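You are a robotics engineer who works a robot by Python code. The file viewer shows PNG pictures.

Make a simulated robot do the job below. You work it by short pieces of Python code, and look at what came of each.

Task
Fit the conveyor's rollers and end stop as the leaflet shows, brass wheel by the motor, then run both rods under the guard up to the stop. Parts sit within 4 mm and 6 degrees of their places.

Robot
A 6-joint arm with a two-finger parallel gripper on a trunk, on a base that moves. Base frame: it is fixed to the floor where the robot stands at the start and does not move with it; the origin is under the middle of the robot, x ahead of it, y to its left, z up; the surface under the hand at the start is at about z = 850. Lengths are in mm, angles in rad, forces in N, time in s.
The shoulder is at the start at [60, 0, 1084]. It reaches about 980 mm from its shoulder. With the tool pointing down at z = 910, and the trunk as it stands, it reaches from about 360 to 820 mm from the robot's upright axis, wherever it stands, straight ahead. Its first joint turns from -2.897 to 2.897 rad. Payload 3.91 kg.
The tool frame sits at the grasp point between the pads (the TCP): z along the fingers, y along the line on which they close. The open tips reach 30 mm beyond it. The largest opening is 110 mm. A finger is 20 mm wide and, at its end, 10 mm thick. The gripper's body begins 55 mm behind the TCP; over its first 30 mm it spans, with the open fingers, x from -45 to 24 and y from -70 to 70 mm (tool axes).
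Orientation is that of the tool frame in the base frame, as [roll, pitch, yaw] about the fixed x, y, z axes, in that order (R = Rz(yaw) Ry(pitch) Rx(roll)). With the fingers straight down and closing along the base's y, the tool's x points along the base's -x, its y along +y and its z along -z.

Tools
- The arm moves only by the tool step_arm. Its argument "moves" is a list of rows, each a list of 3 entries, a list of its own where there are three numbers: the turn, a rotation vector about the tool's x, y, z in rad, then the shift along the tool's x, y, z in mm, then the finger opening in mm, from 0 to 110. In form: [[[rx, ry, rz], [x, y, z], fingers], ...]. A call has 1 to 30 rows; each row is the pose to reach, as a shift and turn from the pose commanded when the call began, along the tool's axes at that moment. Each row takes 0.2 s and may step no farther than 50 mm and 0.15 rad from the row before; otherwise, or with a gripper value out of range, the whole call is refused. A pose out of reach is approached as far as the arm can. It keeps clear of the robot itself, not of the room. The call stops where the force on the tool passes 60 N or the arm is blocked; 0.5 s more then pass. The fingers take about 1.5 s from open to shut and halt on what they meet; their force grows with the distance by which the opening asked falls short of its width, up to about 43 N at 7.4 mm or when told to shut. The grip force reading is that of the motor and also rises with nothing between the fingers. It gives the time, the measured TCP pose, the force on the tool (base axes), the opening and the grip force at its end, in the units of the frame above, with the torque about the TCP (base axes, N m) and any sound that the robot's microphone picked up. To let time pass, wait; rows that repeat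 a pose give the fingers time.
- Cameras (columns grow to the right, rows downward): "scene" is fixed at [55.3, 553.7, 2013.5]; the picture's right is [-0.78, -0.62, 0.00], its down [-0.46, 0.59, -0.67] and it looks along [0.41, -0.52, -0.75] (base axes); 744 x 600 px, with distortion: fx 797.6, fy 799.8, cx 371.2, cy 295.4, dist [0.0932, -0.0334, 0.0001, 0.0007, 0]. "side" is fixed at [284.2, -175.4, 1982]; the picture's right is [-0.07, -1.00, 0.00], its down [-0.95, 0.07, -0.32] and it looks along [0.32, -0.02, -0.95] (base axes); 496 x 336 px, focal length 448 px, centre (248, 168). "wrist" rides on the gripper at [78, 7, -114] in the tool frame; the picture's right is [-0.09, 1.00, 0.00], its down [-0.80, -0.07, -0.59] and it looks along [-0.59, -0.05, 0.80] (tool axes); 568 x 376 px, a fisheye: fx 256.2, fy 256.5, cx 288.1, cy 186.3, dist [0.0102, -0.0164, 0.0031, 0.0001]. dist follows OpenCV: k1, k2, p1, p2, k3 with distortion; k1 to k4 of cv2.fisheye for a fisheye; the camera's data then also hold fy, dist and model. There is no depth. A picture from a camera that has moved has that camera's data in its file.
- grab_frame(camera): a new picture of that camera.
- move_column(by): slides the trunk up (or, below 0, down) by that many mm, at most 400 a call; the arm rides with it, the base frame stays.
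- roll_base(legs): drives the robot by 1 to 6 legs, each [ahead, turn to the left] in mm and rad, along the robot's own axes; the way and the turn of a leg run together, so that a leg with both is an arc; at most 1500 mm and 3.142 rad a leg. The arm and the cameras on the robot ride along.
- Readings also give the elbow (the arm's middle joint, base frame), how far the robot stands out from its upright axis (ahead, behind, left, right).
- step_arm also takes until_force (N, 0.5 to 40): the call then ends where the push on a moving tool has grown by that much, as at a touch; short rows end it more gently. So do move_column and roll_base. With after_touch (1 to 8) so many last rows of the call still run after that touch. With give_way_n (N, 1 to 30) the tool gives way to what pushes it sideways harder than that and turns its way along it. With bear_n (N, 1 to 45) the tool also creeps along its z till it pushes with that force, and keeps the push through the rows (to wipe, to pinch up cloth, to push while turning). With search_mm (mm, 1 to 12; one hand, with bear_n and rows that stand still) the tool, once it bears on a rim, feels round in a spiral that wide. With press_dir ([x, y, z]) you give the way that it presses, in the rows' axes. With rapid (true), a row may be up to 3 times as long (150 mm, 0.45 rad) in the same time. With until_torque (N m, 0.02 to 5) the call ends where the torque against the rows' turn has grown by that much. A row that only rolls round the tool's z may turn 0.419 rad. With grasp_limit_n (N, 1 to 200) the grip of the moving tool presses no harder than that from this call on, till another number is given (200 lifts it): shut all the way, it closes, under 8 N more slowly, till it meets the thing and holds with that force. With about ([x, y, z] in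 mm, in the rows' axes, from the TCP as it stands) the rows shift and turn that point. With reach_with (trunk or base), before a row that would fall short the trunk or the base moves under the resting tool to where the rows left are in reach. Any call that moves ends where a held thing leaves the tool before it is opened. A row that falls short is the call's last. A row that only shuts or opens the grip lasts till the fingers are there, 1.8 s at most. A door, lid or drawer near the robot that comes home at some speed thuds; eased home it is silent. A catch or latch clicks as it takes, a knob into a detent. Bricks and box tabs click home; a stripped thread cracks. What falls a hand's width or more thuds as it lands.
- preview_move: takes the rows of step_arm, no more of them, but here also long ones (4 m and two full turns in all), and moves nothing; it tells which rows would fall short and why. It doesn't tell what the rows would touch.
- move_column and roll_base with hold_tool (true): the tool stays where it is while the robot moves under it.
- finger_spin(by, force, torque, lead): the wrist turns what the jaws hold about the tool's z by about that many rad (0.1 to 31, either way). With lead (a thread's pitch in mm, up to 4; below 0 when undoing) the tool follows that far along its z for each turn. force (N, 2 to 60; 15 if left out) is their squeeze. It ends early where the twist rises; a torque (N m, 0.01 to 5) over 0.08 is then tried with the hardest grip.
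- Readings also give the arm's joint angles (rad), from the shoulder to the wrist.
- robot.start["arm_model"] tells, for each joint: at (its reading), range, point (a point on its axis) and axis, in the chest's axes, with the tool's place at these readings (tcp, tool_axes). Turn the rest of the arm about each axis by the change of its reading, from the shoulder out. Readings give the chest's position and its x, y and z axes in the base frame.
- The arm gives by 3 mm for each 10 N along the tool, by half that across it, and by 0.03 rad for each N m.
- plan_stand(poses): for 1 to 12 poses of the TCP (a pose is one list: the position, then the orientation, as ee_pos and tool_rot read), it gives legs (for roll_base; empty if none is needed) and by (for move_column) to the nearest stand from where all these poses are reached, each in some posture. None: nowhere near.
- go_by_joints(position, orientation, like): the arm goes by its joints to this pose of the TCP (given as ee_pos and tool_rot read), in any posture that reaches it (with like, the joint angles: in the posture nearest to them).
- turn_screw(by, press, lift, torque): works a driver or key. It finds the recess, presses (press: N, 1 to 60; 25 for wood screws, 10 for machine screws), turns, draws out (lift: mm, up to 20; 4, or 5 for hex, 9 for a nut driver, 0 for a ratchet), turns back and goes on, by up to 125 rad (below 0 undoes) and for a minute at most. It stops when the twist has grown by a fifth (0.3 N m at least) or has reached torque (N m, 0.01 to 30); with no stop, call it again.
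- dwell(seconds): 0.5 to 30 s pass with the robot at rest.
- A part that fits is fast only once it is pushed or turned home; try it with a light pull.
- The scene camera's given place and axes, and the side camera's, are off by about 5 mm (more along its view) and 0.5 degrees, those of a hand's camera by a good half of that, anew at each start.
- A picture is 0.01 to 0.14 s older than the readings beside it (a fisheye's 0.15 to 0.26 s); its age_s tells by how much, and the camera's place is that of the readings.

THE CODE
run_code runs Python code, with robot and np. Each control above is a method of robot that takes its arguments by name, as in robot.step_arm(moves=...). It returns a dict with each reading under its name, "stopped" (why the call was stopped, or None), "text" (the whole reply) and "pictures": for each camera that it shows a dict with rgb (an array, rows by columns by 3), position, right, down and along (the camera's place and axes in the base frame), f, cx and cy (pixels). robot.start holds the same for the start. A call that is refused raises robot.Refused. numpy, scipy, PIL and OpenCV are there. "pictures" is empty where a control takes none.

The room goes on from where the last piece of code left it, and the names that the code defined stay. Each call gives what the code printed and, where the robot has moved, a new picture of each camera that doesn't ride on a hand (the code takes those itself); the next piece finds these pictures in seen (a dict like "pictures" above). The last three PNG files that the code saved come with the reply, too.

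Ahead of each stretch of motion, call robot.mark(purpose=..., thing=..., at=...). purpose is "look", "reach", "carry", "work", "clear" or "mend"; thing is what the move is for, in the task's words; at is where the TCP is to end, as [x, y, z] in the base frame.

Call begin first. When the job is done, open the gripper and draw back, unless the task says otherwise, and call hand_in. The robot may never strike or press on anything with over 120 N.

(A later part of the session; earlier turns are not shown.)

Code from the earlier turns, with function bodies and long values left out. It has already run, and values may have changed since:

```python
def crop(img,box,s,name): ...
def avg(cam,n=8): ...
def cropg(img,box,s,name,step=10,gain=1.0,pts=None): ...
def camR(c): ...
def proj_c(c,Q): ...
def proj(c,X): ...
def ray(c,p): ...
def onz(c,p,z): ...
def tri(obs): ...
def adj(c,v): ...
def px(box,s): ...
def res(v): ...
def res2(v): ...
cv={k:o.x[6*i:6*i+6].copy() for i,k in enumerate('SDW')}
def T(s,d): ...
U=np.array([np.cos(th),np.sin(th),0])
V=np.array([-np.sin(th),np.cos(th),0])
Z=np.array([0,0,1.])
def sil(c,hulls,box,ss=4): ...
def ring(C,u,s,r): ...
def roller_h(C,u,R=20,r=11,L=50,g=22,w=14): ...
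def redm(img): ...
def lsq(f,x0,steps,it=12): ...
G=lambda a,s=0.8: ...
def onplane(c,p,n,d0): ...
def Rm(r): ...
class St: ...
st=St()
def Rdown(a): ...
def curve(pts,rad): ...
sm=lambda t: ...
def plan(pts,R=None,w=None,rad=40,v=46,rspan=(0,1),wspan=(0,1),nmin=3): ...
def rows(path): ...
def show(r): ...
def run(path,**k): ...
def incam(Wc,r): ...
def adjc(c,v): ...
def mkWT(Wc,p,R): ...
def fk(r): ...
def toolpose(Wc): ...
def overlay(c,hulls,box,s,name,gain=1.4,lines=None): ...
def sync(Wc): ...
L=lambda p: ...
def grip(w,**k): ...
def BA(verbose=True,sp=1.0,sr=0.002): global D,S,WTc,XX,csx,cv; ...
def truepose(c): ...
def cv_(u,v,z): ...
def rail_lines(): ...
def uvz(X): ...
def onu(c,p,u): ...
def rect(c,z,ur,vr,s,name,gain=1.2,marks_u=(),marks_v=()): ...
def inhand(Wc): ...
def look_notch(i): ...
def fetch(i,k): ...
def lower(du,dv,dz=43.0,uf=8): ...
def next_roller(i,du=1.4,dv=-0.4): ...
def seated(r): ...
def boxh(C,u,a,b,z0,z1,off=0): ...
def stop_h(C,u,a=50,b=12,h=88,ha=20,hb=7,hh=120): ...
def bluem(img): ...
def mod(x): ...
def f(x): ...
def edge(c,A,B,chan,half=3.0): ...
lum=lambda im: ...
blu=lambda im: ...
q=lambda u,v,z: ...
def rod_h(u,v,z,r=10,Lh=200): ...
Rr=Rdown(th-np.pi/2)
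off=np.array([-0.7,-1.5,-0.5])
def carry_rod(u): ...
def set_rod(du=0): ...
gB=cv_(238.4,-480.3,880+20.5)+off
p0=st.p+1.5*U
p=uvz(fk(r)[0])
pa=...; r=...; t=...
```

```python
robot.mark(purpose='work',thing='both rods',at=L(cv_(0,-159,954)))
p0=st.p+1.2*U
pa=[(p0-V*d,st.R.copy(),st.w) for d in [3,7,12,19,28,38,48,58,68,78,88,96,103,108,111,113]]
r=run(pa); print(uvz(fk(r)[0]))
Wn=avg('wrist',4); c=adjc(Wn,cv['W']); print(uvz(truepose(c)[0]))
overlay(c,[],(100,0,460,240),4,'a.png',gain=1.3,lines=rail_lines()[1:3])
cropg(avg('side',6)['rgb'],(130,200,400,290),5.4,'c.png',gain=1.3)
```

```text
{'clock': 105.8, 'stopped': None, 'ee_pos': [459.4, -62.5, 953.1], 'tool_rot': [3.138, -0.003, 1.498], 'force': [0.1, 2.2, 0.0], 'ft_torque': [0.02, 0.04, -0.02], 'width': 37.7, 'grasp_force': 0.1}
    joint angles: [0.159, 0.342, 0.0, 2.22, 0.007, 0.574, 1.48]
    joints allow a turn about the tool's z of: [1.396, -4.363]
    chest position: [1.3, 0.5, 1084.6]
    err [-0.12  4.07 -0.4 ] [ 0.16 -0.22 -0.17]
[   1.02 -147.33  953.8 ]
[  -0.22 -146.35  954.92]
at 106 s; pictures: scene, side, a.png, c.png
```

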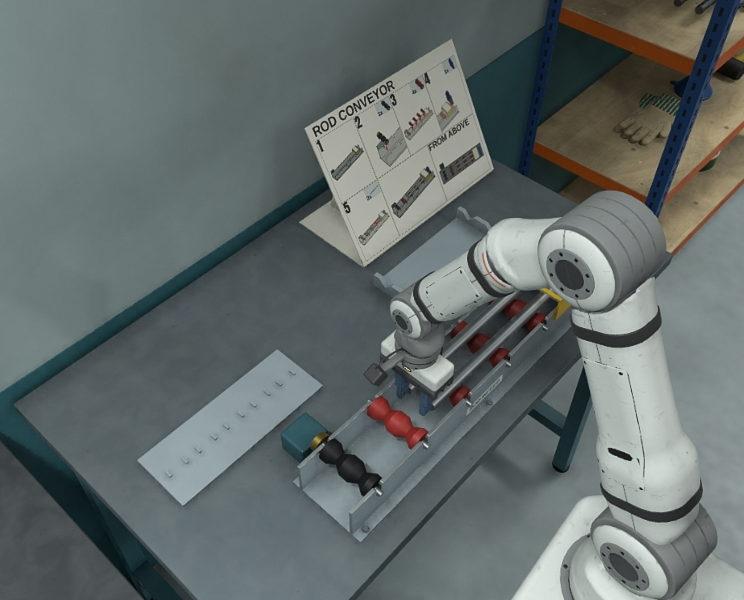

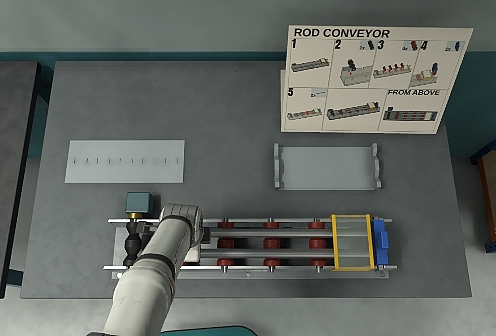

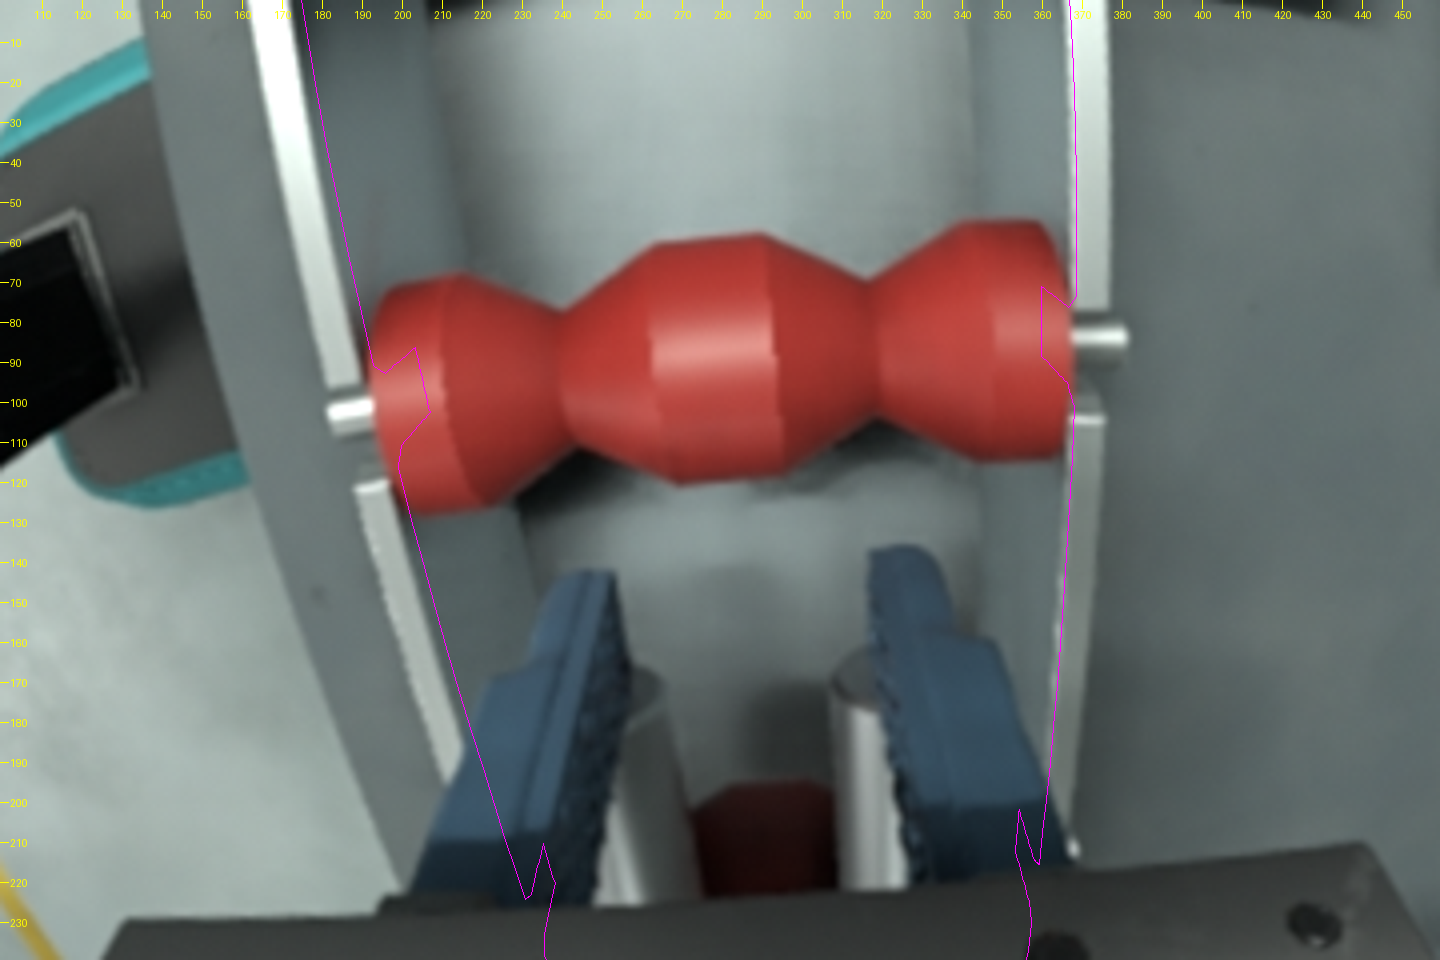

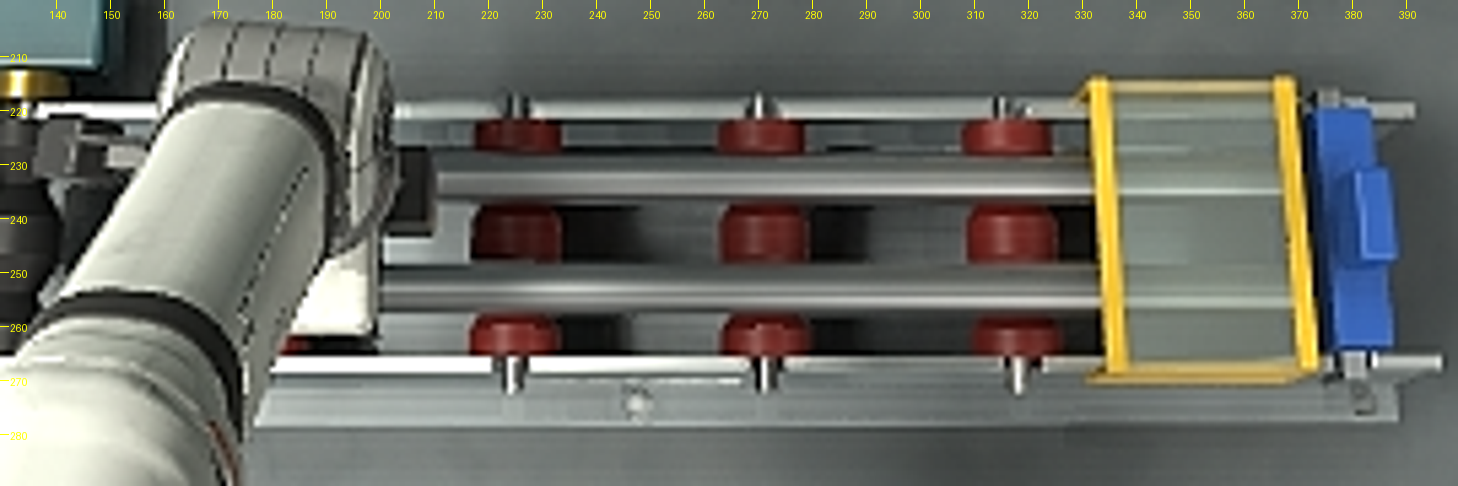

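```python
p0=st.p.copy()
pa=[(p0-V*d,st.R.copy(),st.w) for d in [2,4.5,7,9,10.5,12,13,14,15,16,17,18,18]]
r=run(pa,until_force=6); print(uvz(fk(r)[0]))
Wn=avg('wrist',4); c=adjc(Wn,cv['W']); print(uvz(truepose(c)[0]))
overlay(c,[],(100,0,460,240),4,'a.png',gain=1.3,lines=rail_lines()[1:3]+[ring(cv_(u,-168.5,929),V,0,11) for u in (-24,24)])
cropg(avg('side',8)['rgb'],(300,205,400,285),12,'c.png',gain=1.3)
```

```text
{'clock': 106.8, 'stopped': "stopped in row 2: the force on the tool changed by as much as was asked; the commanded pose now lies on the row's line, as far along as the tool got", 'ee_pos': [458.4, -64.4, 953.0], 'tool_rot': [3.138, -0.001, 1.498], 'force': [-0.6, -0.7, 0.7], 'ft_torque': [0.03, 0.01, 0.03], 'width': 37.7, 'grasp_force': 0.1}
    joint angles: [0.159, 0.344, 0.0, 2.218, 0.003, 0.574, 1.482]
    joints allow a turn about the tool's z of: [1.396, -4.363]
    chest position: [1.3, 0.2, 1084.6]
    stopped in row 2: the force on the tool changed by as much as was asked; the commanded pose now lies on the row's line, as far along as the tool got
    err [ 0.14 20.13 -0.5 ] [ 0.04 -0.21 -0.17]
[   1.7  -147.84  953.46]
[   1.17 -149.81  954.05]
at 107 s; pictures: scene, side, a.png, c.png
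```

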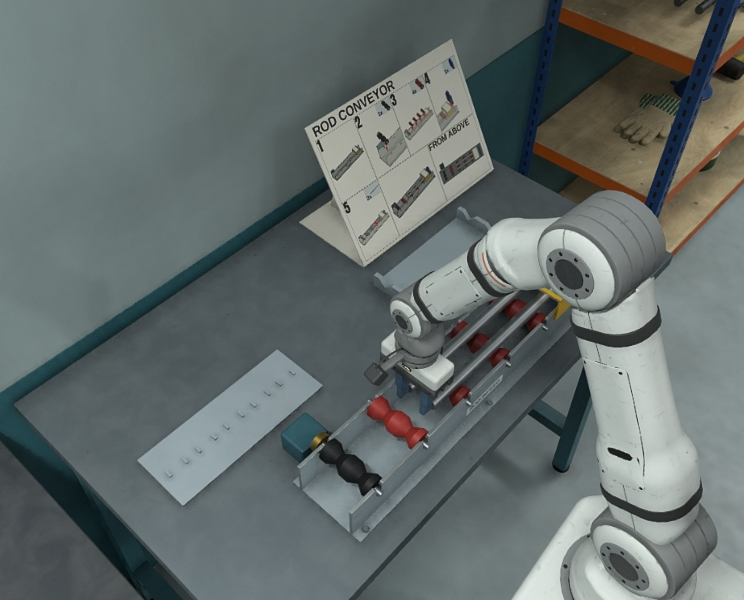

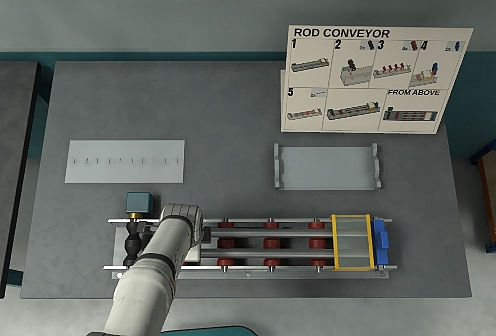

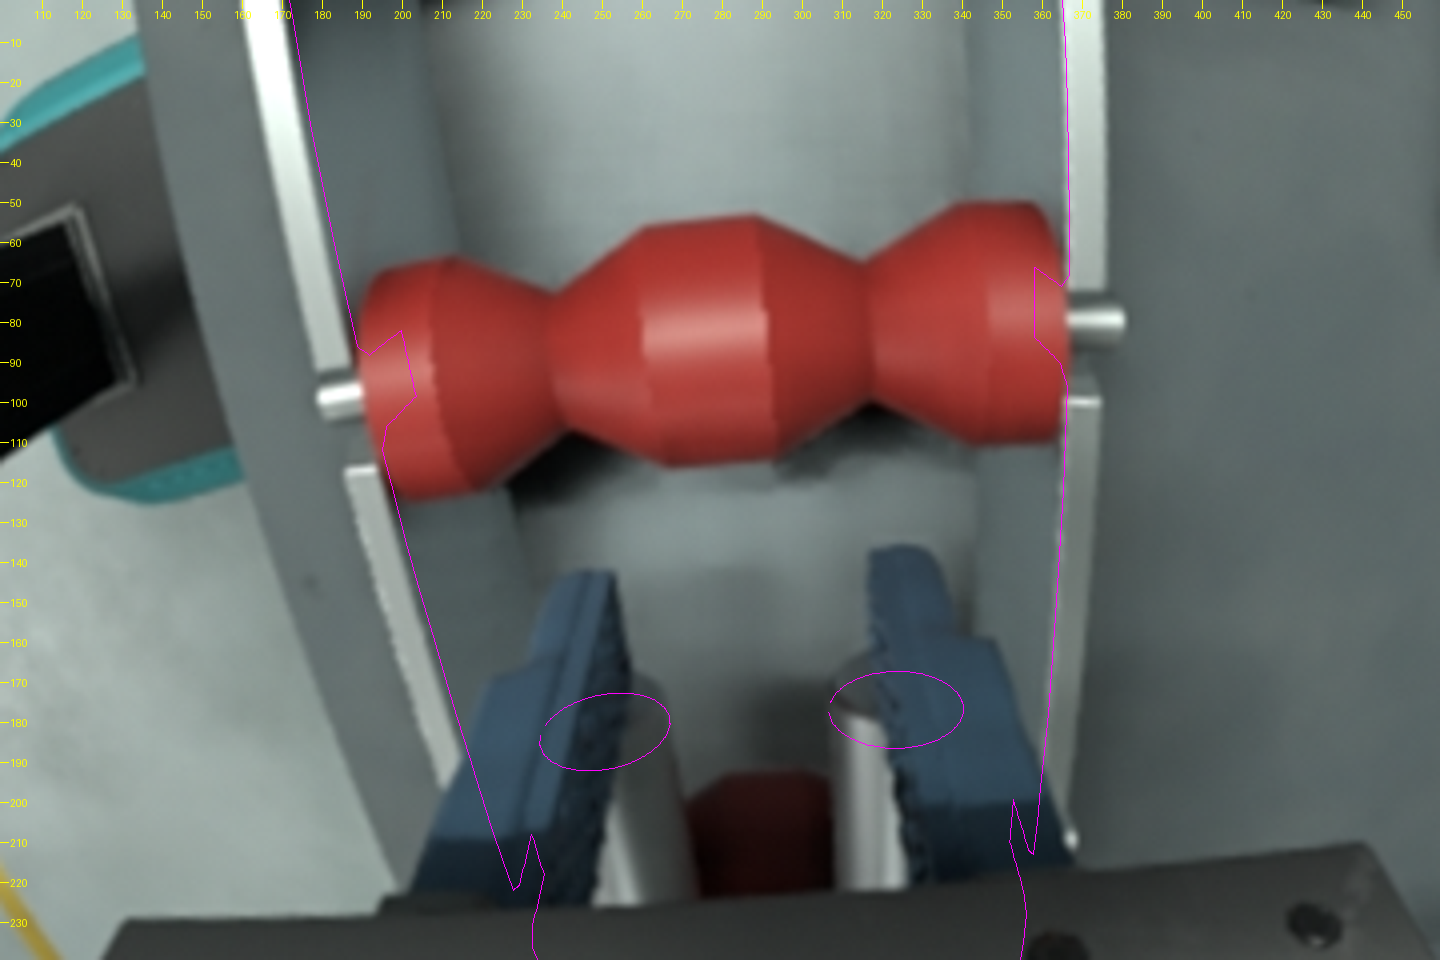

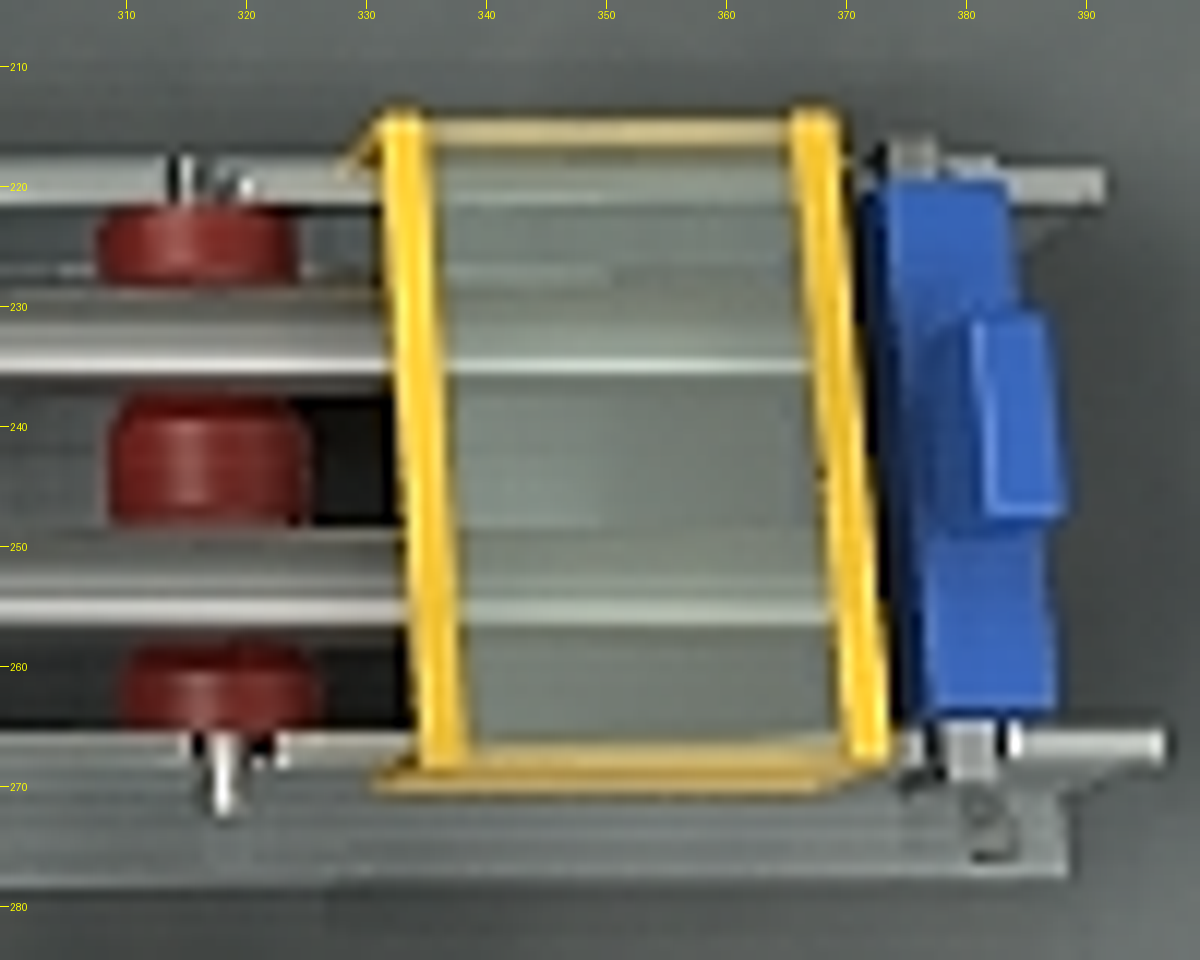

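```python
st.p=cv_(1.2,-149,953.7)+off; p0=st.p.copy()
pa=[(p0-V*d,st.R.copy(),st.w) for d in [1.5,3.5,5.5,7.5,9,10.5,11.5,12.5,12.5,12.5]]
r=run(pa,until_force=16); print(uvz(fk(r)[0]))
Wn=avg('wrist',4); c=adjc(Wn,cv['W']); print(uvz(truepose(c)[0]))
overlay(c,[],(100,0,460,240),4,'a.png',gain=1.3,lines=rail_lines()[1:3]+[ring(cv_(u,-168.5,929),V,0,11) for u in (-24,24)])
cropg(avg('side',8)['rgb'],(300,205,400,285),12,'c.png',gain=1.3)
```

```text
{'clock': 108.9, 'stopped': None, 'ee_pos': [460.1, -74.8, 954.3], 'tool_rot': [3.137, -0.003, 1.498], 'force': [0.8, 3.9, -1.6], 'ft_torque': [0.09, -0.05, 0.04], 'width': 37.7, 'grasp_force': 0.1}
    mean force: [0.65, 4.82, -1.02]
    joint angles: [0.188, 0.342, 0.0, 2.217, 0.009, 0.578, 1.449]
    joints allow a turn about the tool's z of: [1.571, -4.363]
    chest position: [1.5, 0.7, 1084.6]
    err [1.46 4.24 1.1 ] [ 0.15 -0.27 -0.17]
[   0.51 -158.87  954.5 ]
[  -1.19 -158.57  955.  ]
at 109 s; pictures: scene, side, a.png, c.png
```

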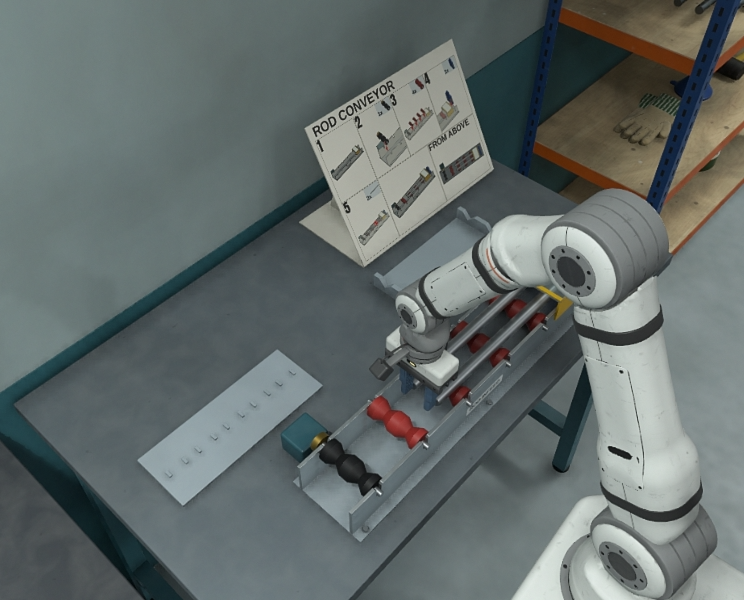

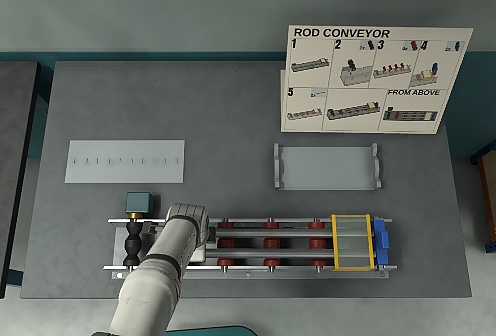

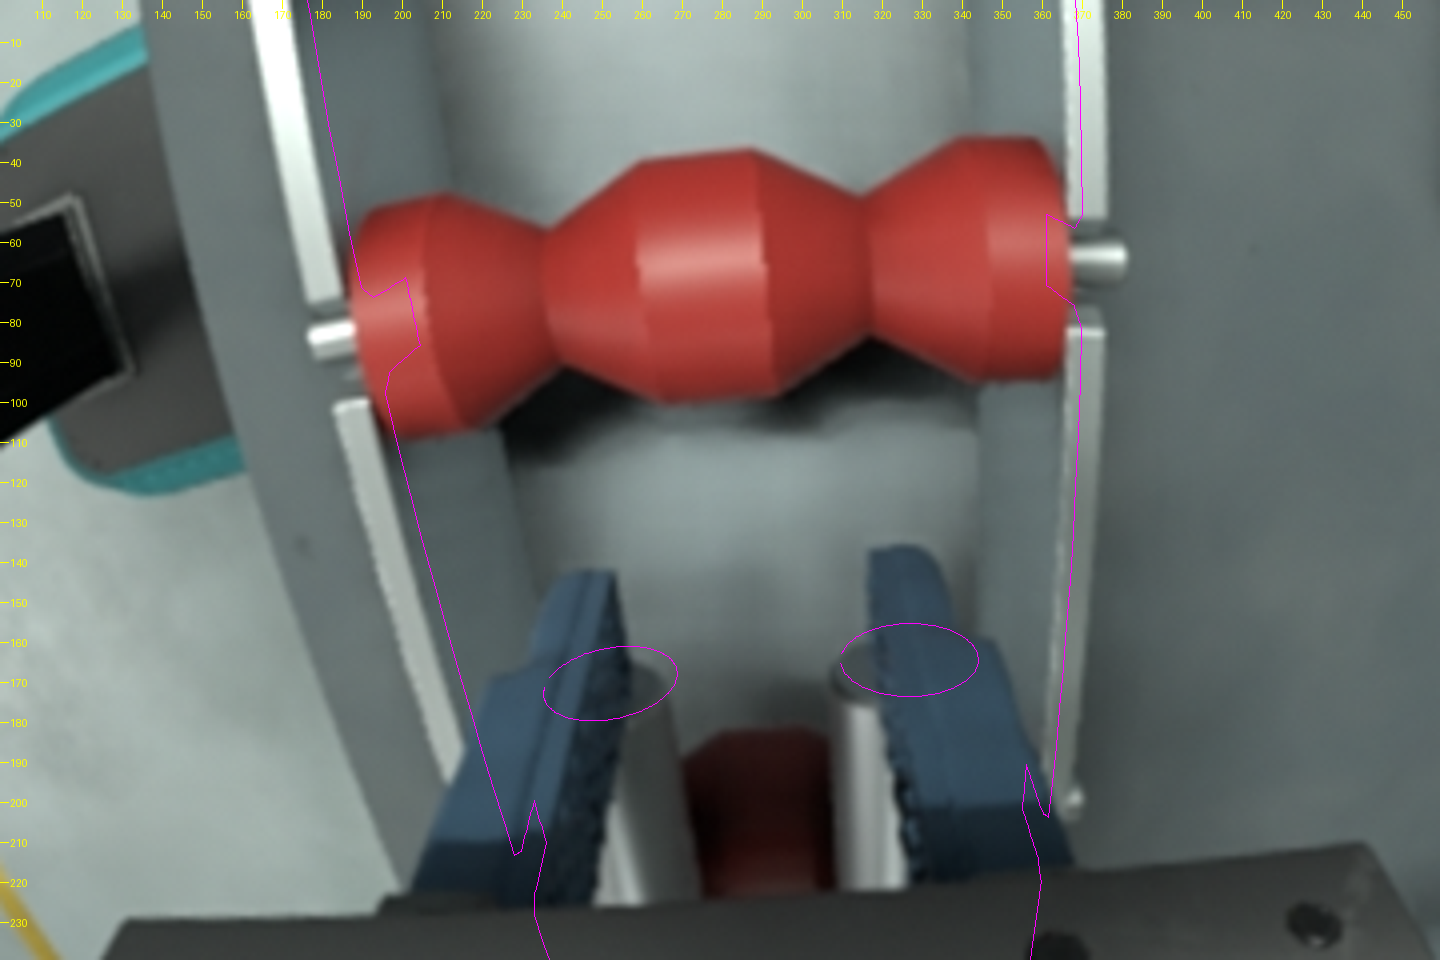

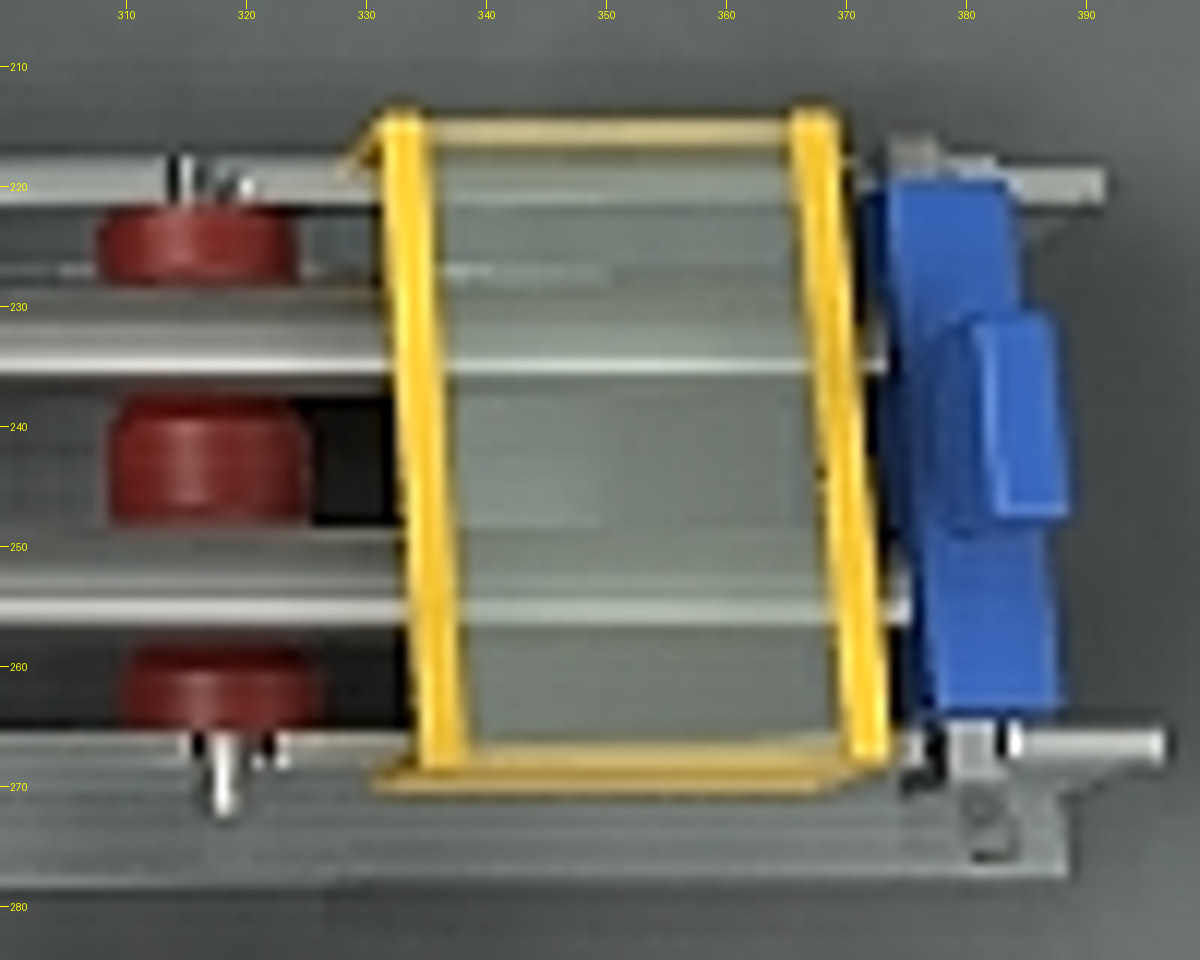

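```python
end=st.p+V*30-U*50+Z*160
robot.mark(purpose='clear',thing='both rods',at=L(end))
p0=st.p.copy()
pa=[(p0+V*v+U*u+Z*z,st.R.copy(),w) for v,u,z,w in [(2,0,0,39),(6,0,1,39),(10,0,8,39),(13,0,25,39),(17,-6,52,48),(21,-18,85,62),(25,-32,118,76),(28,-43,143,90),(29.5,-48.5,156,102),(30,-50,160,110)]]
r=run(pa)
Sf=adj(avg('scene',8),cv['S']); Df=adj(avg('side',8),cv['D']); Wf=adjc(avg('wrist',6),cv['W'])
ax=[]
for i in range(5):
    Cc=cv_(0,-109.8*i,905); ax+=[np.r_[ring(Cc,U,-63,5),ring(Cc,U,-58,5)]]
rings=[ring(cv_(u,-169,929),V,0,11) for u in (-24,24)]
overlay(Sf,ax,(290,230,610,540),4.3,'a.png',gain=1.3,lines=rings)
overlay(Df,rod_h(-24,-369,929,11)+rod_h(24,-369,929,11)+stop_h(cv_(0,-580.2,853.5),U,51,12,87.7,19,8,120.4),(100,185,400,290),4.9,'b.png',gain=1.3)
cropg(Wf['rgb'],(180,0,460,240),5,'c.png',gain=1.3)
```

```text
{'clock': 111.3, 'stopped': None, 'ee_pos': [410.3, -43.6, 1115.4], 'tool_rot': [3.14, -0.003, 1.498], 'force': [-0.4, -0.2, -0.1], 'ft_torque': [-0.01, 0.01, 0.03], 'width': 109.7, 'grasp_force': 0.1}
    joint angles: [0.126, -0.049, 0.0, 2.178, 0.005, 1.009, 1.515]
    joints allow a turn about the tool's z of: [1.396, -4.538]
    chest position: [1.4, 0.3, 1084.6]
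    err [-0.56  2.03  2.2 ] [ 0.16 -0.1  -0.17]
at 111 s; pictures: scene, side, a.png, b.png, c.png
```

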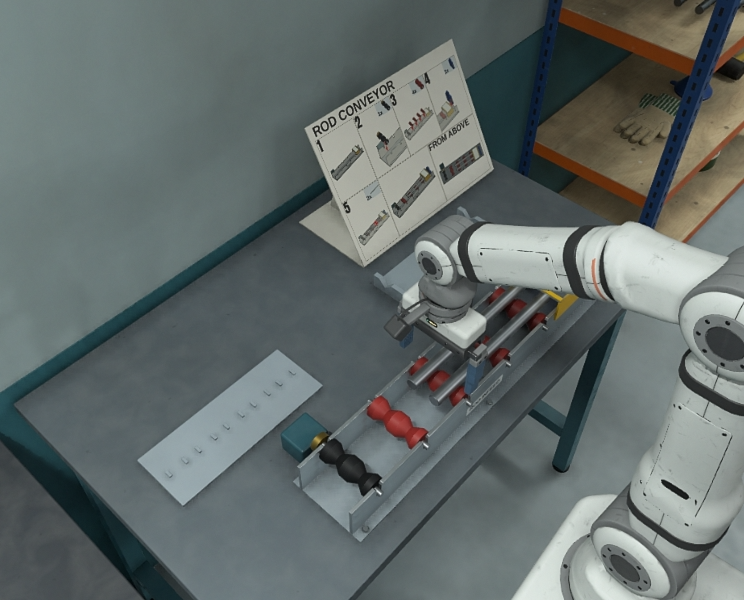

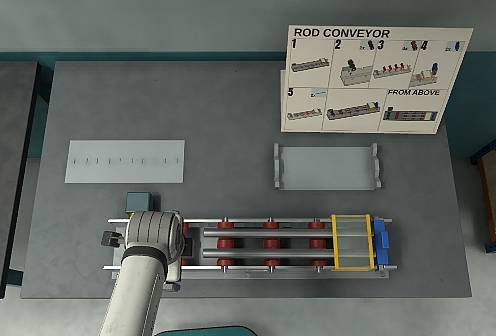

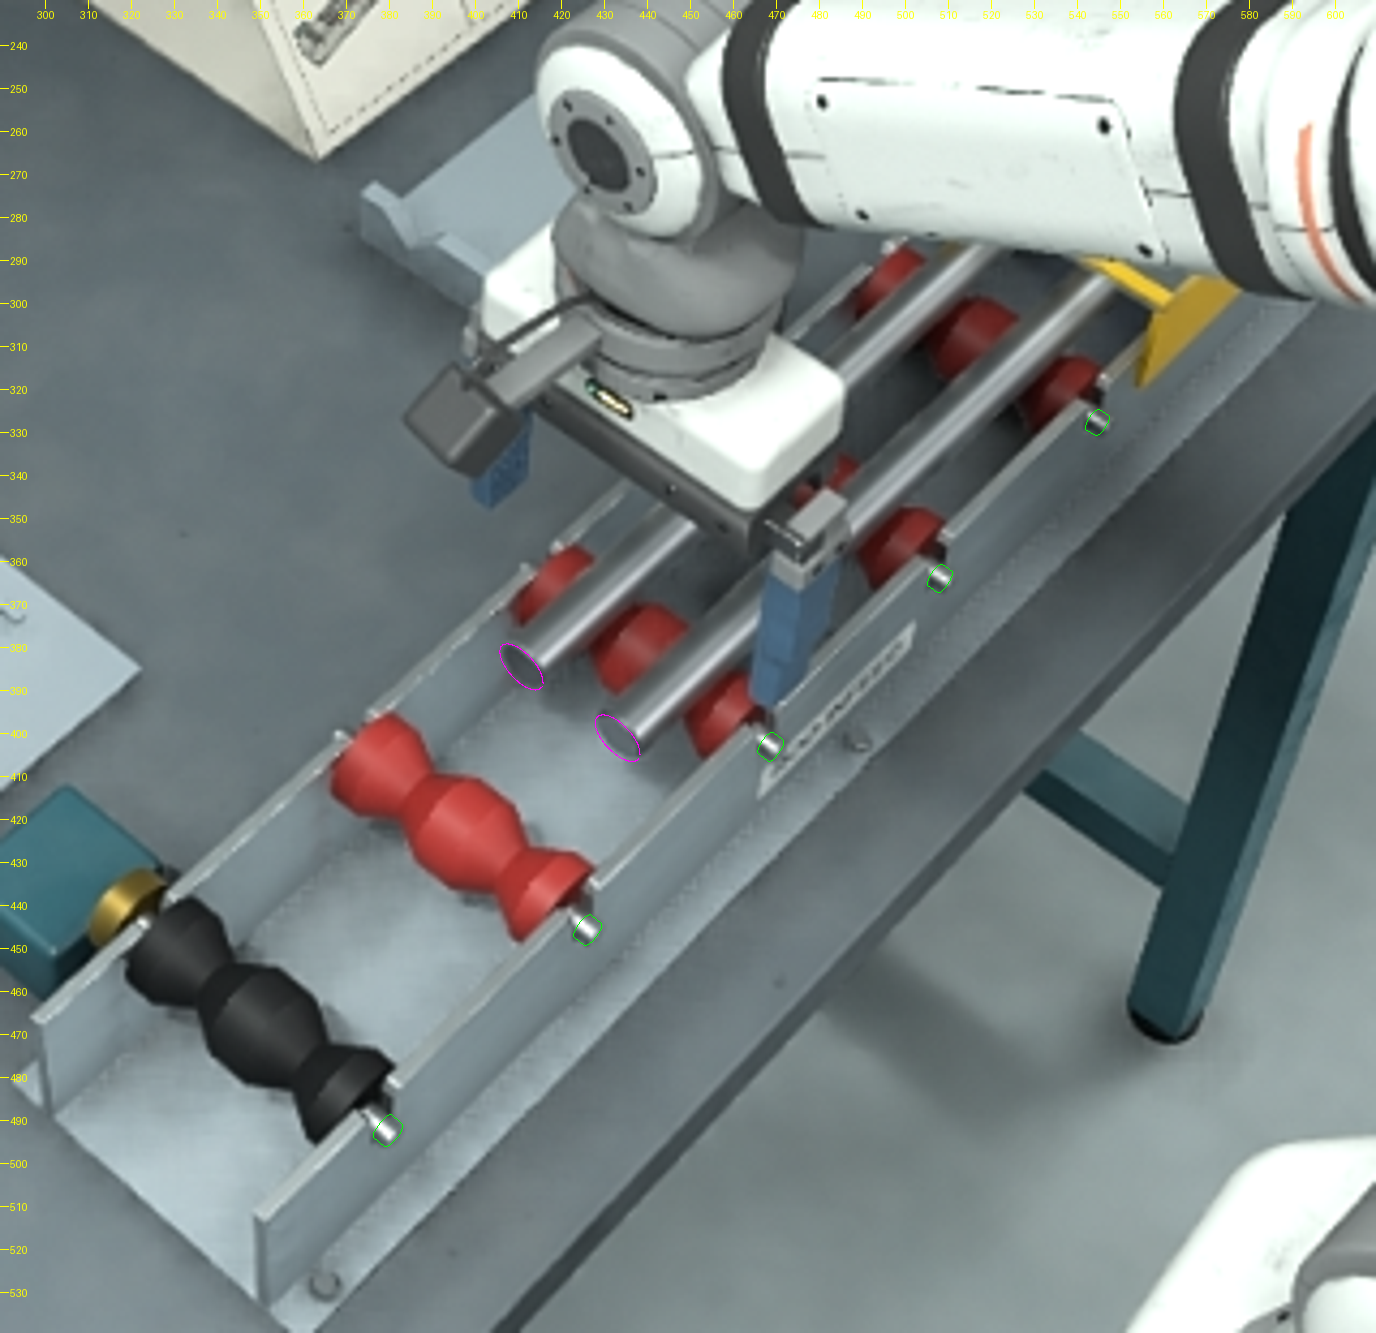

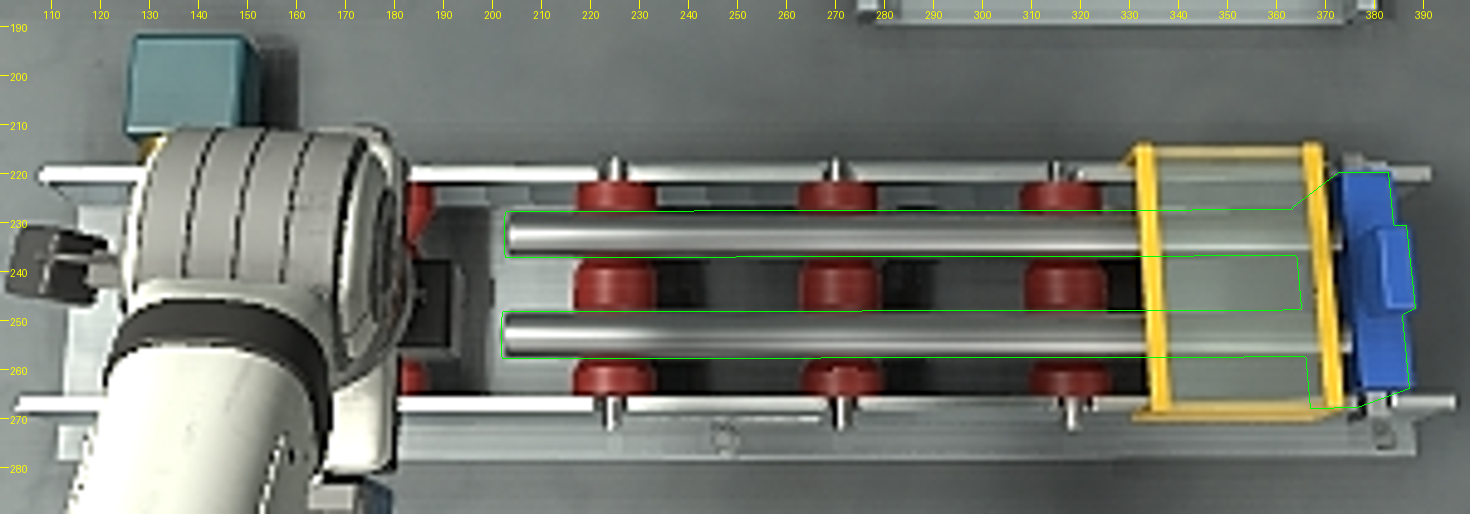

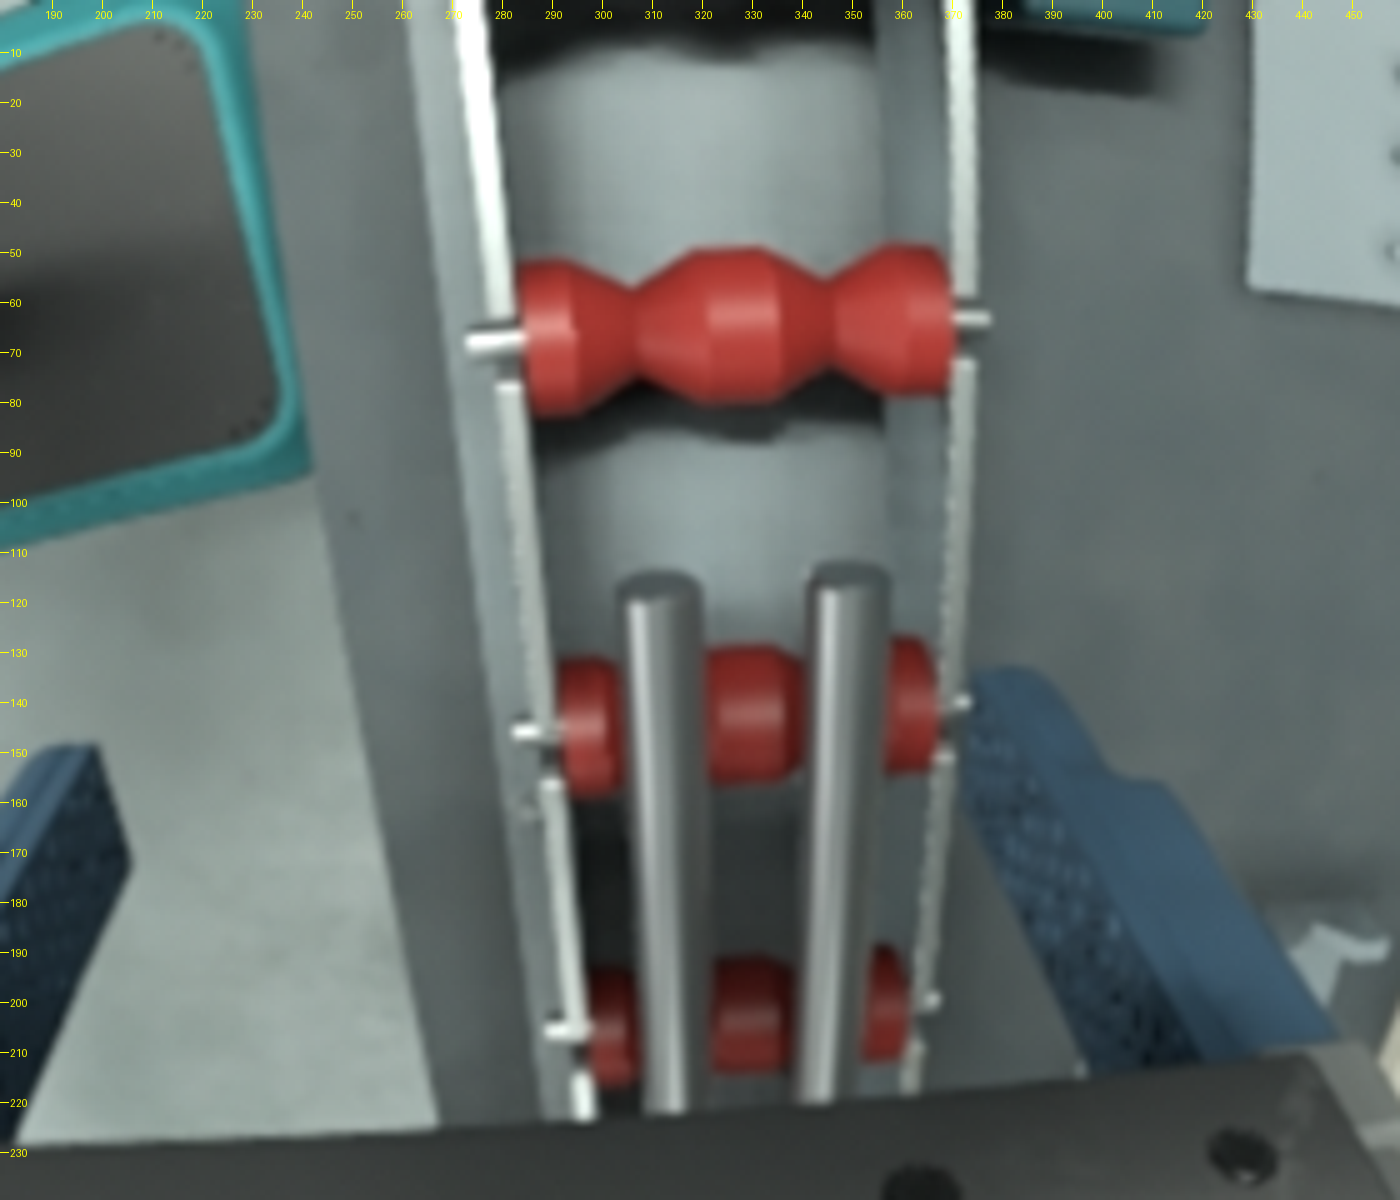

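```python
cropg(Df['rgb'],(300,205,400,285),12,'c.png',gain=1.3)
```

```text
at 111 s; pictures: c.png
```

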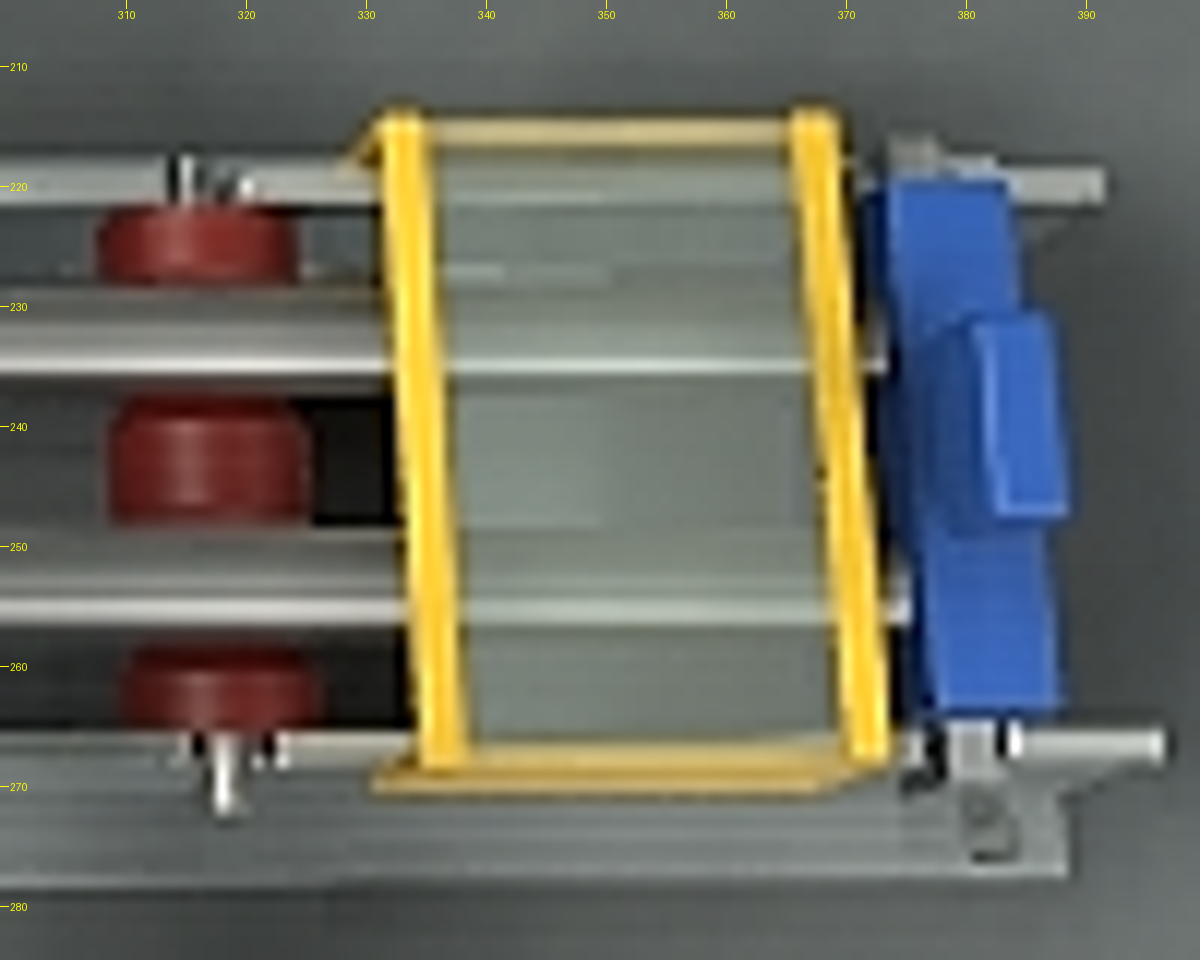

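Request:
hand_in()

```text
Handed in.
```

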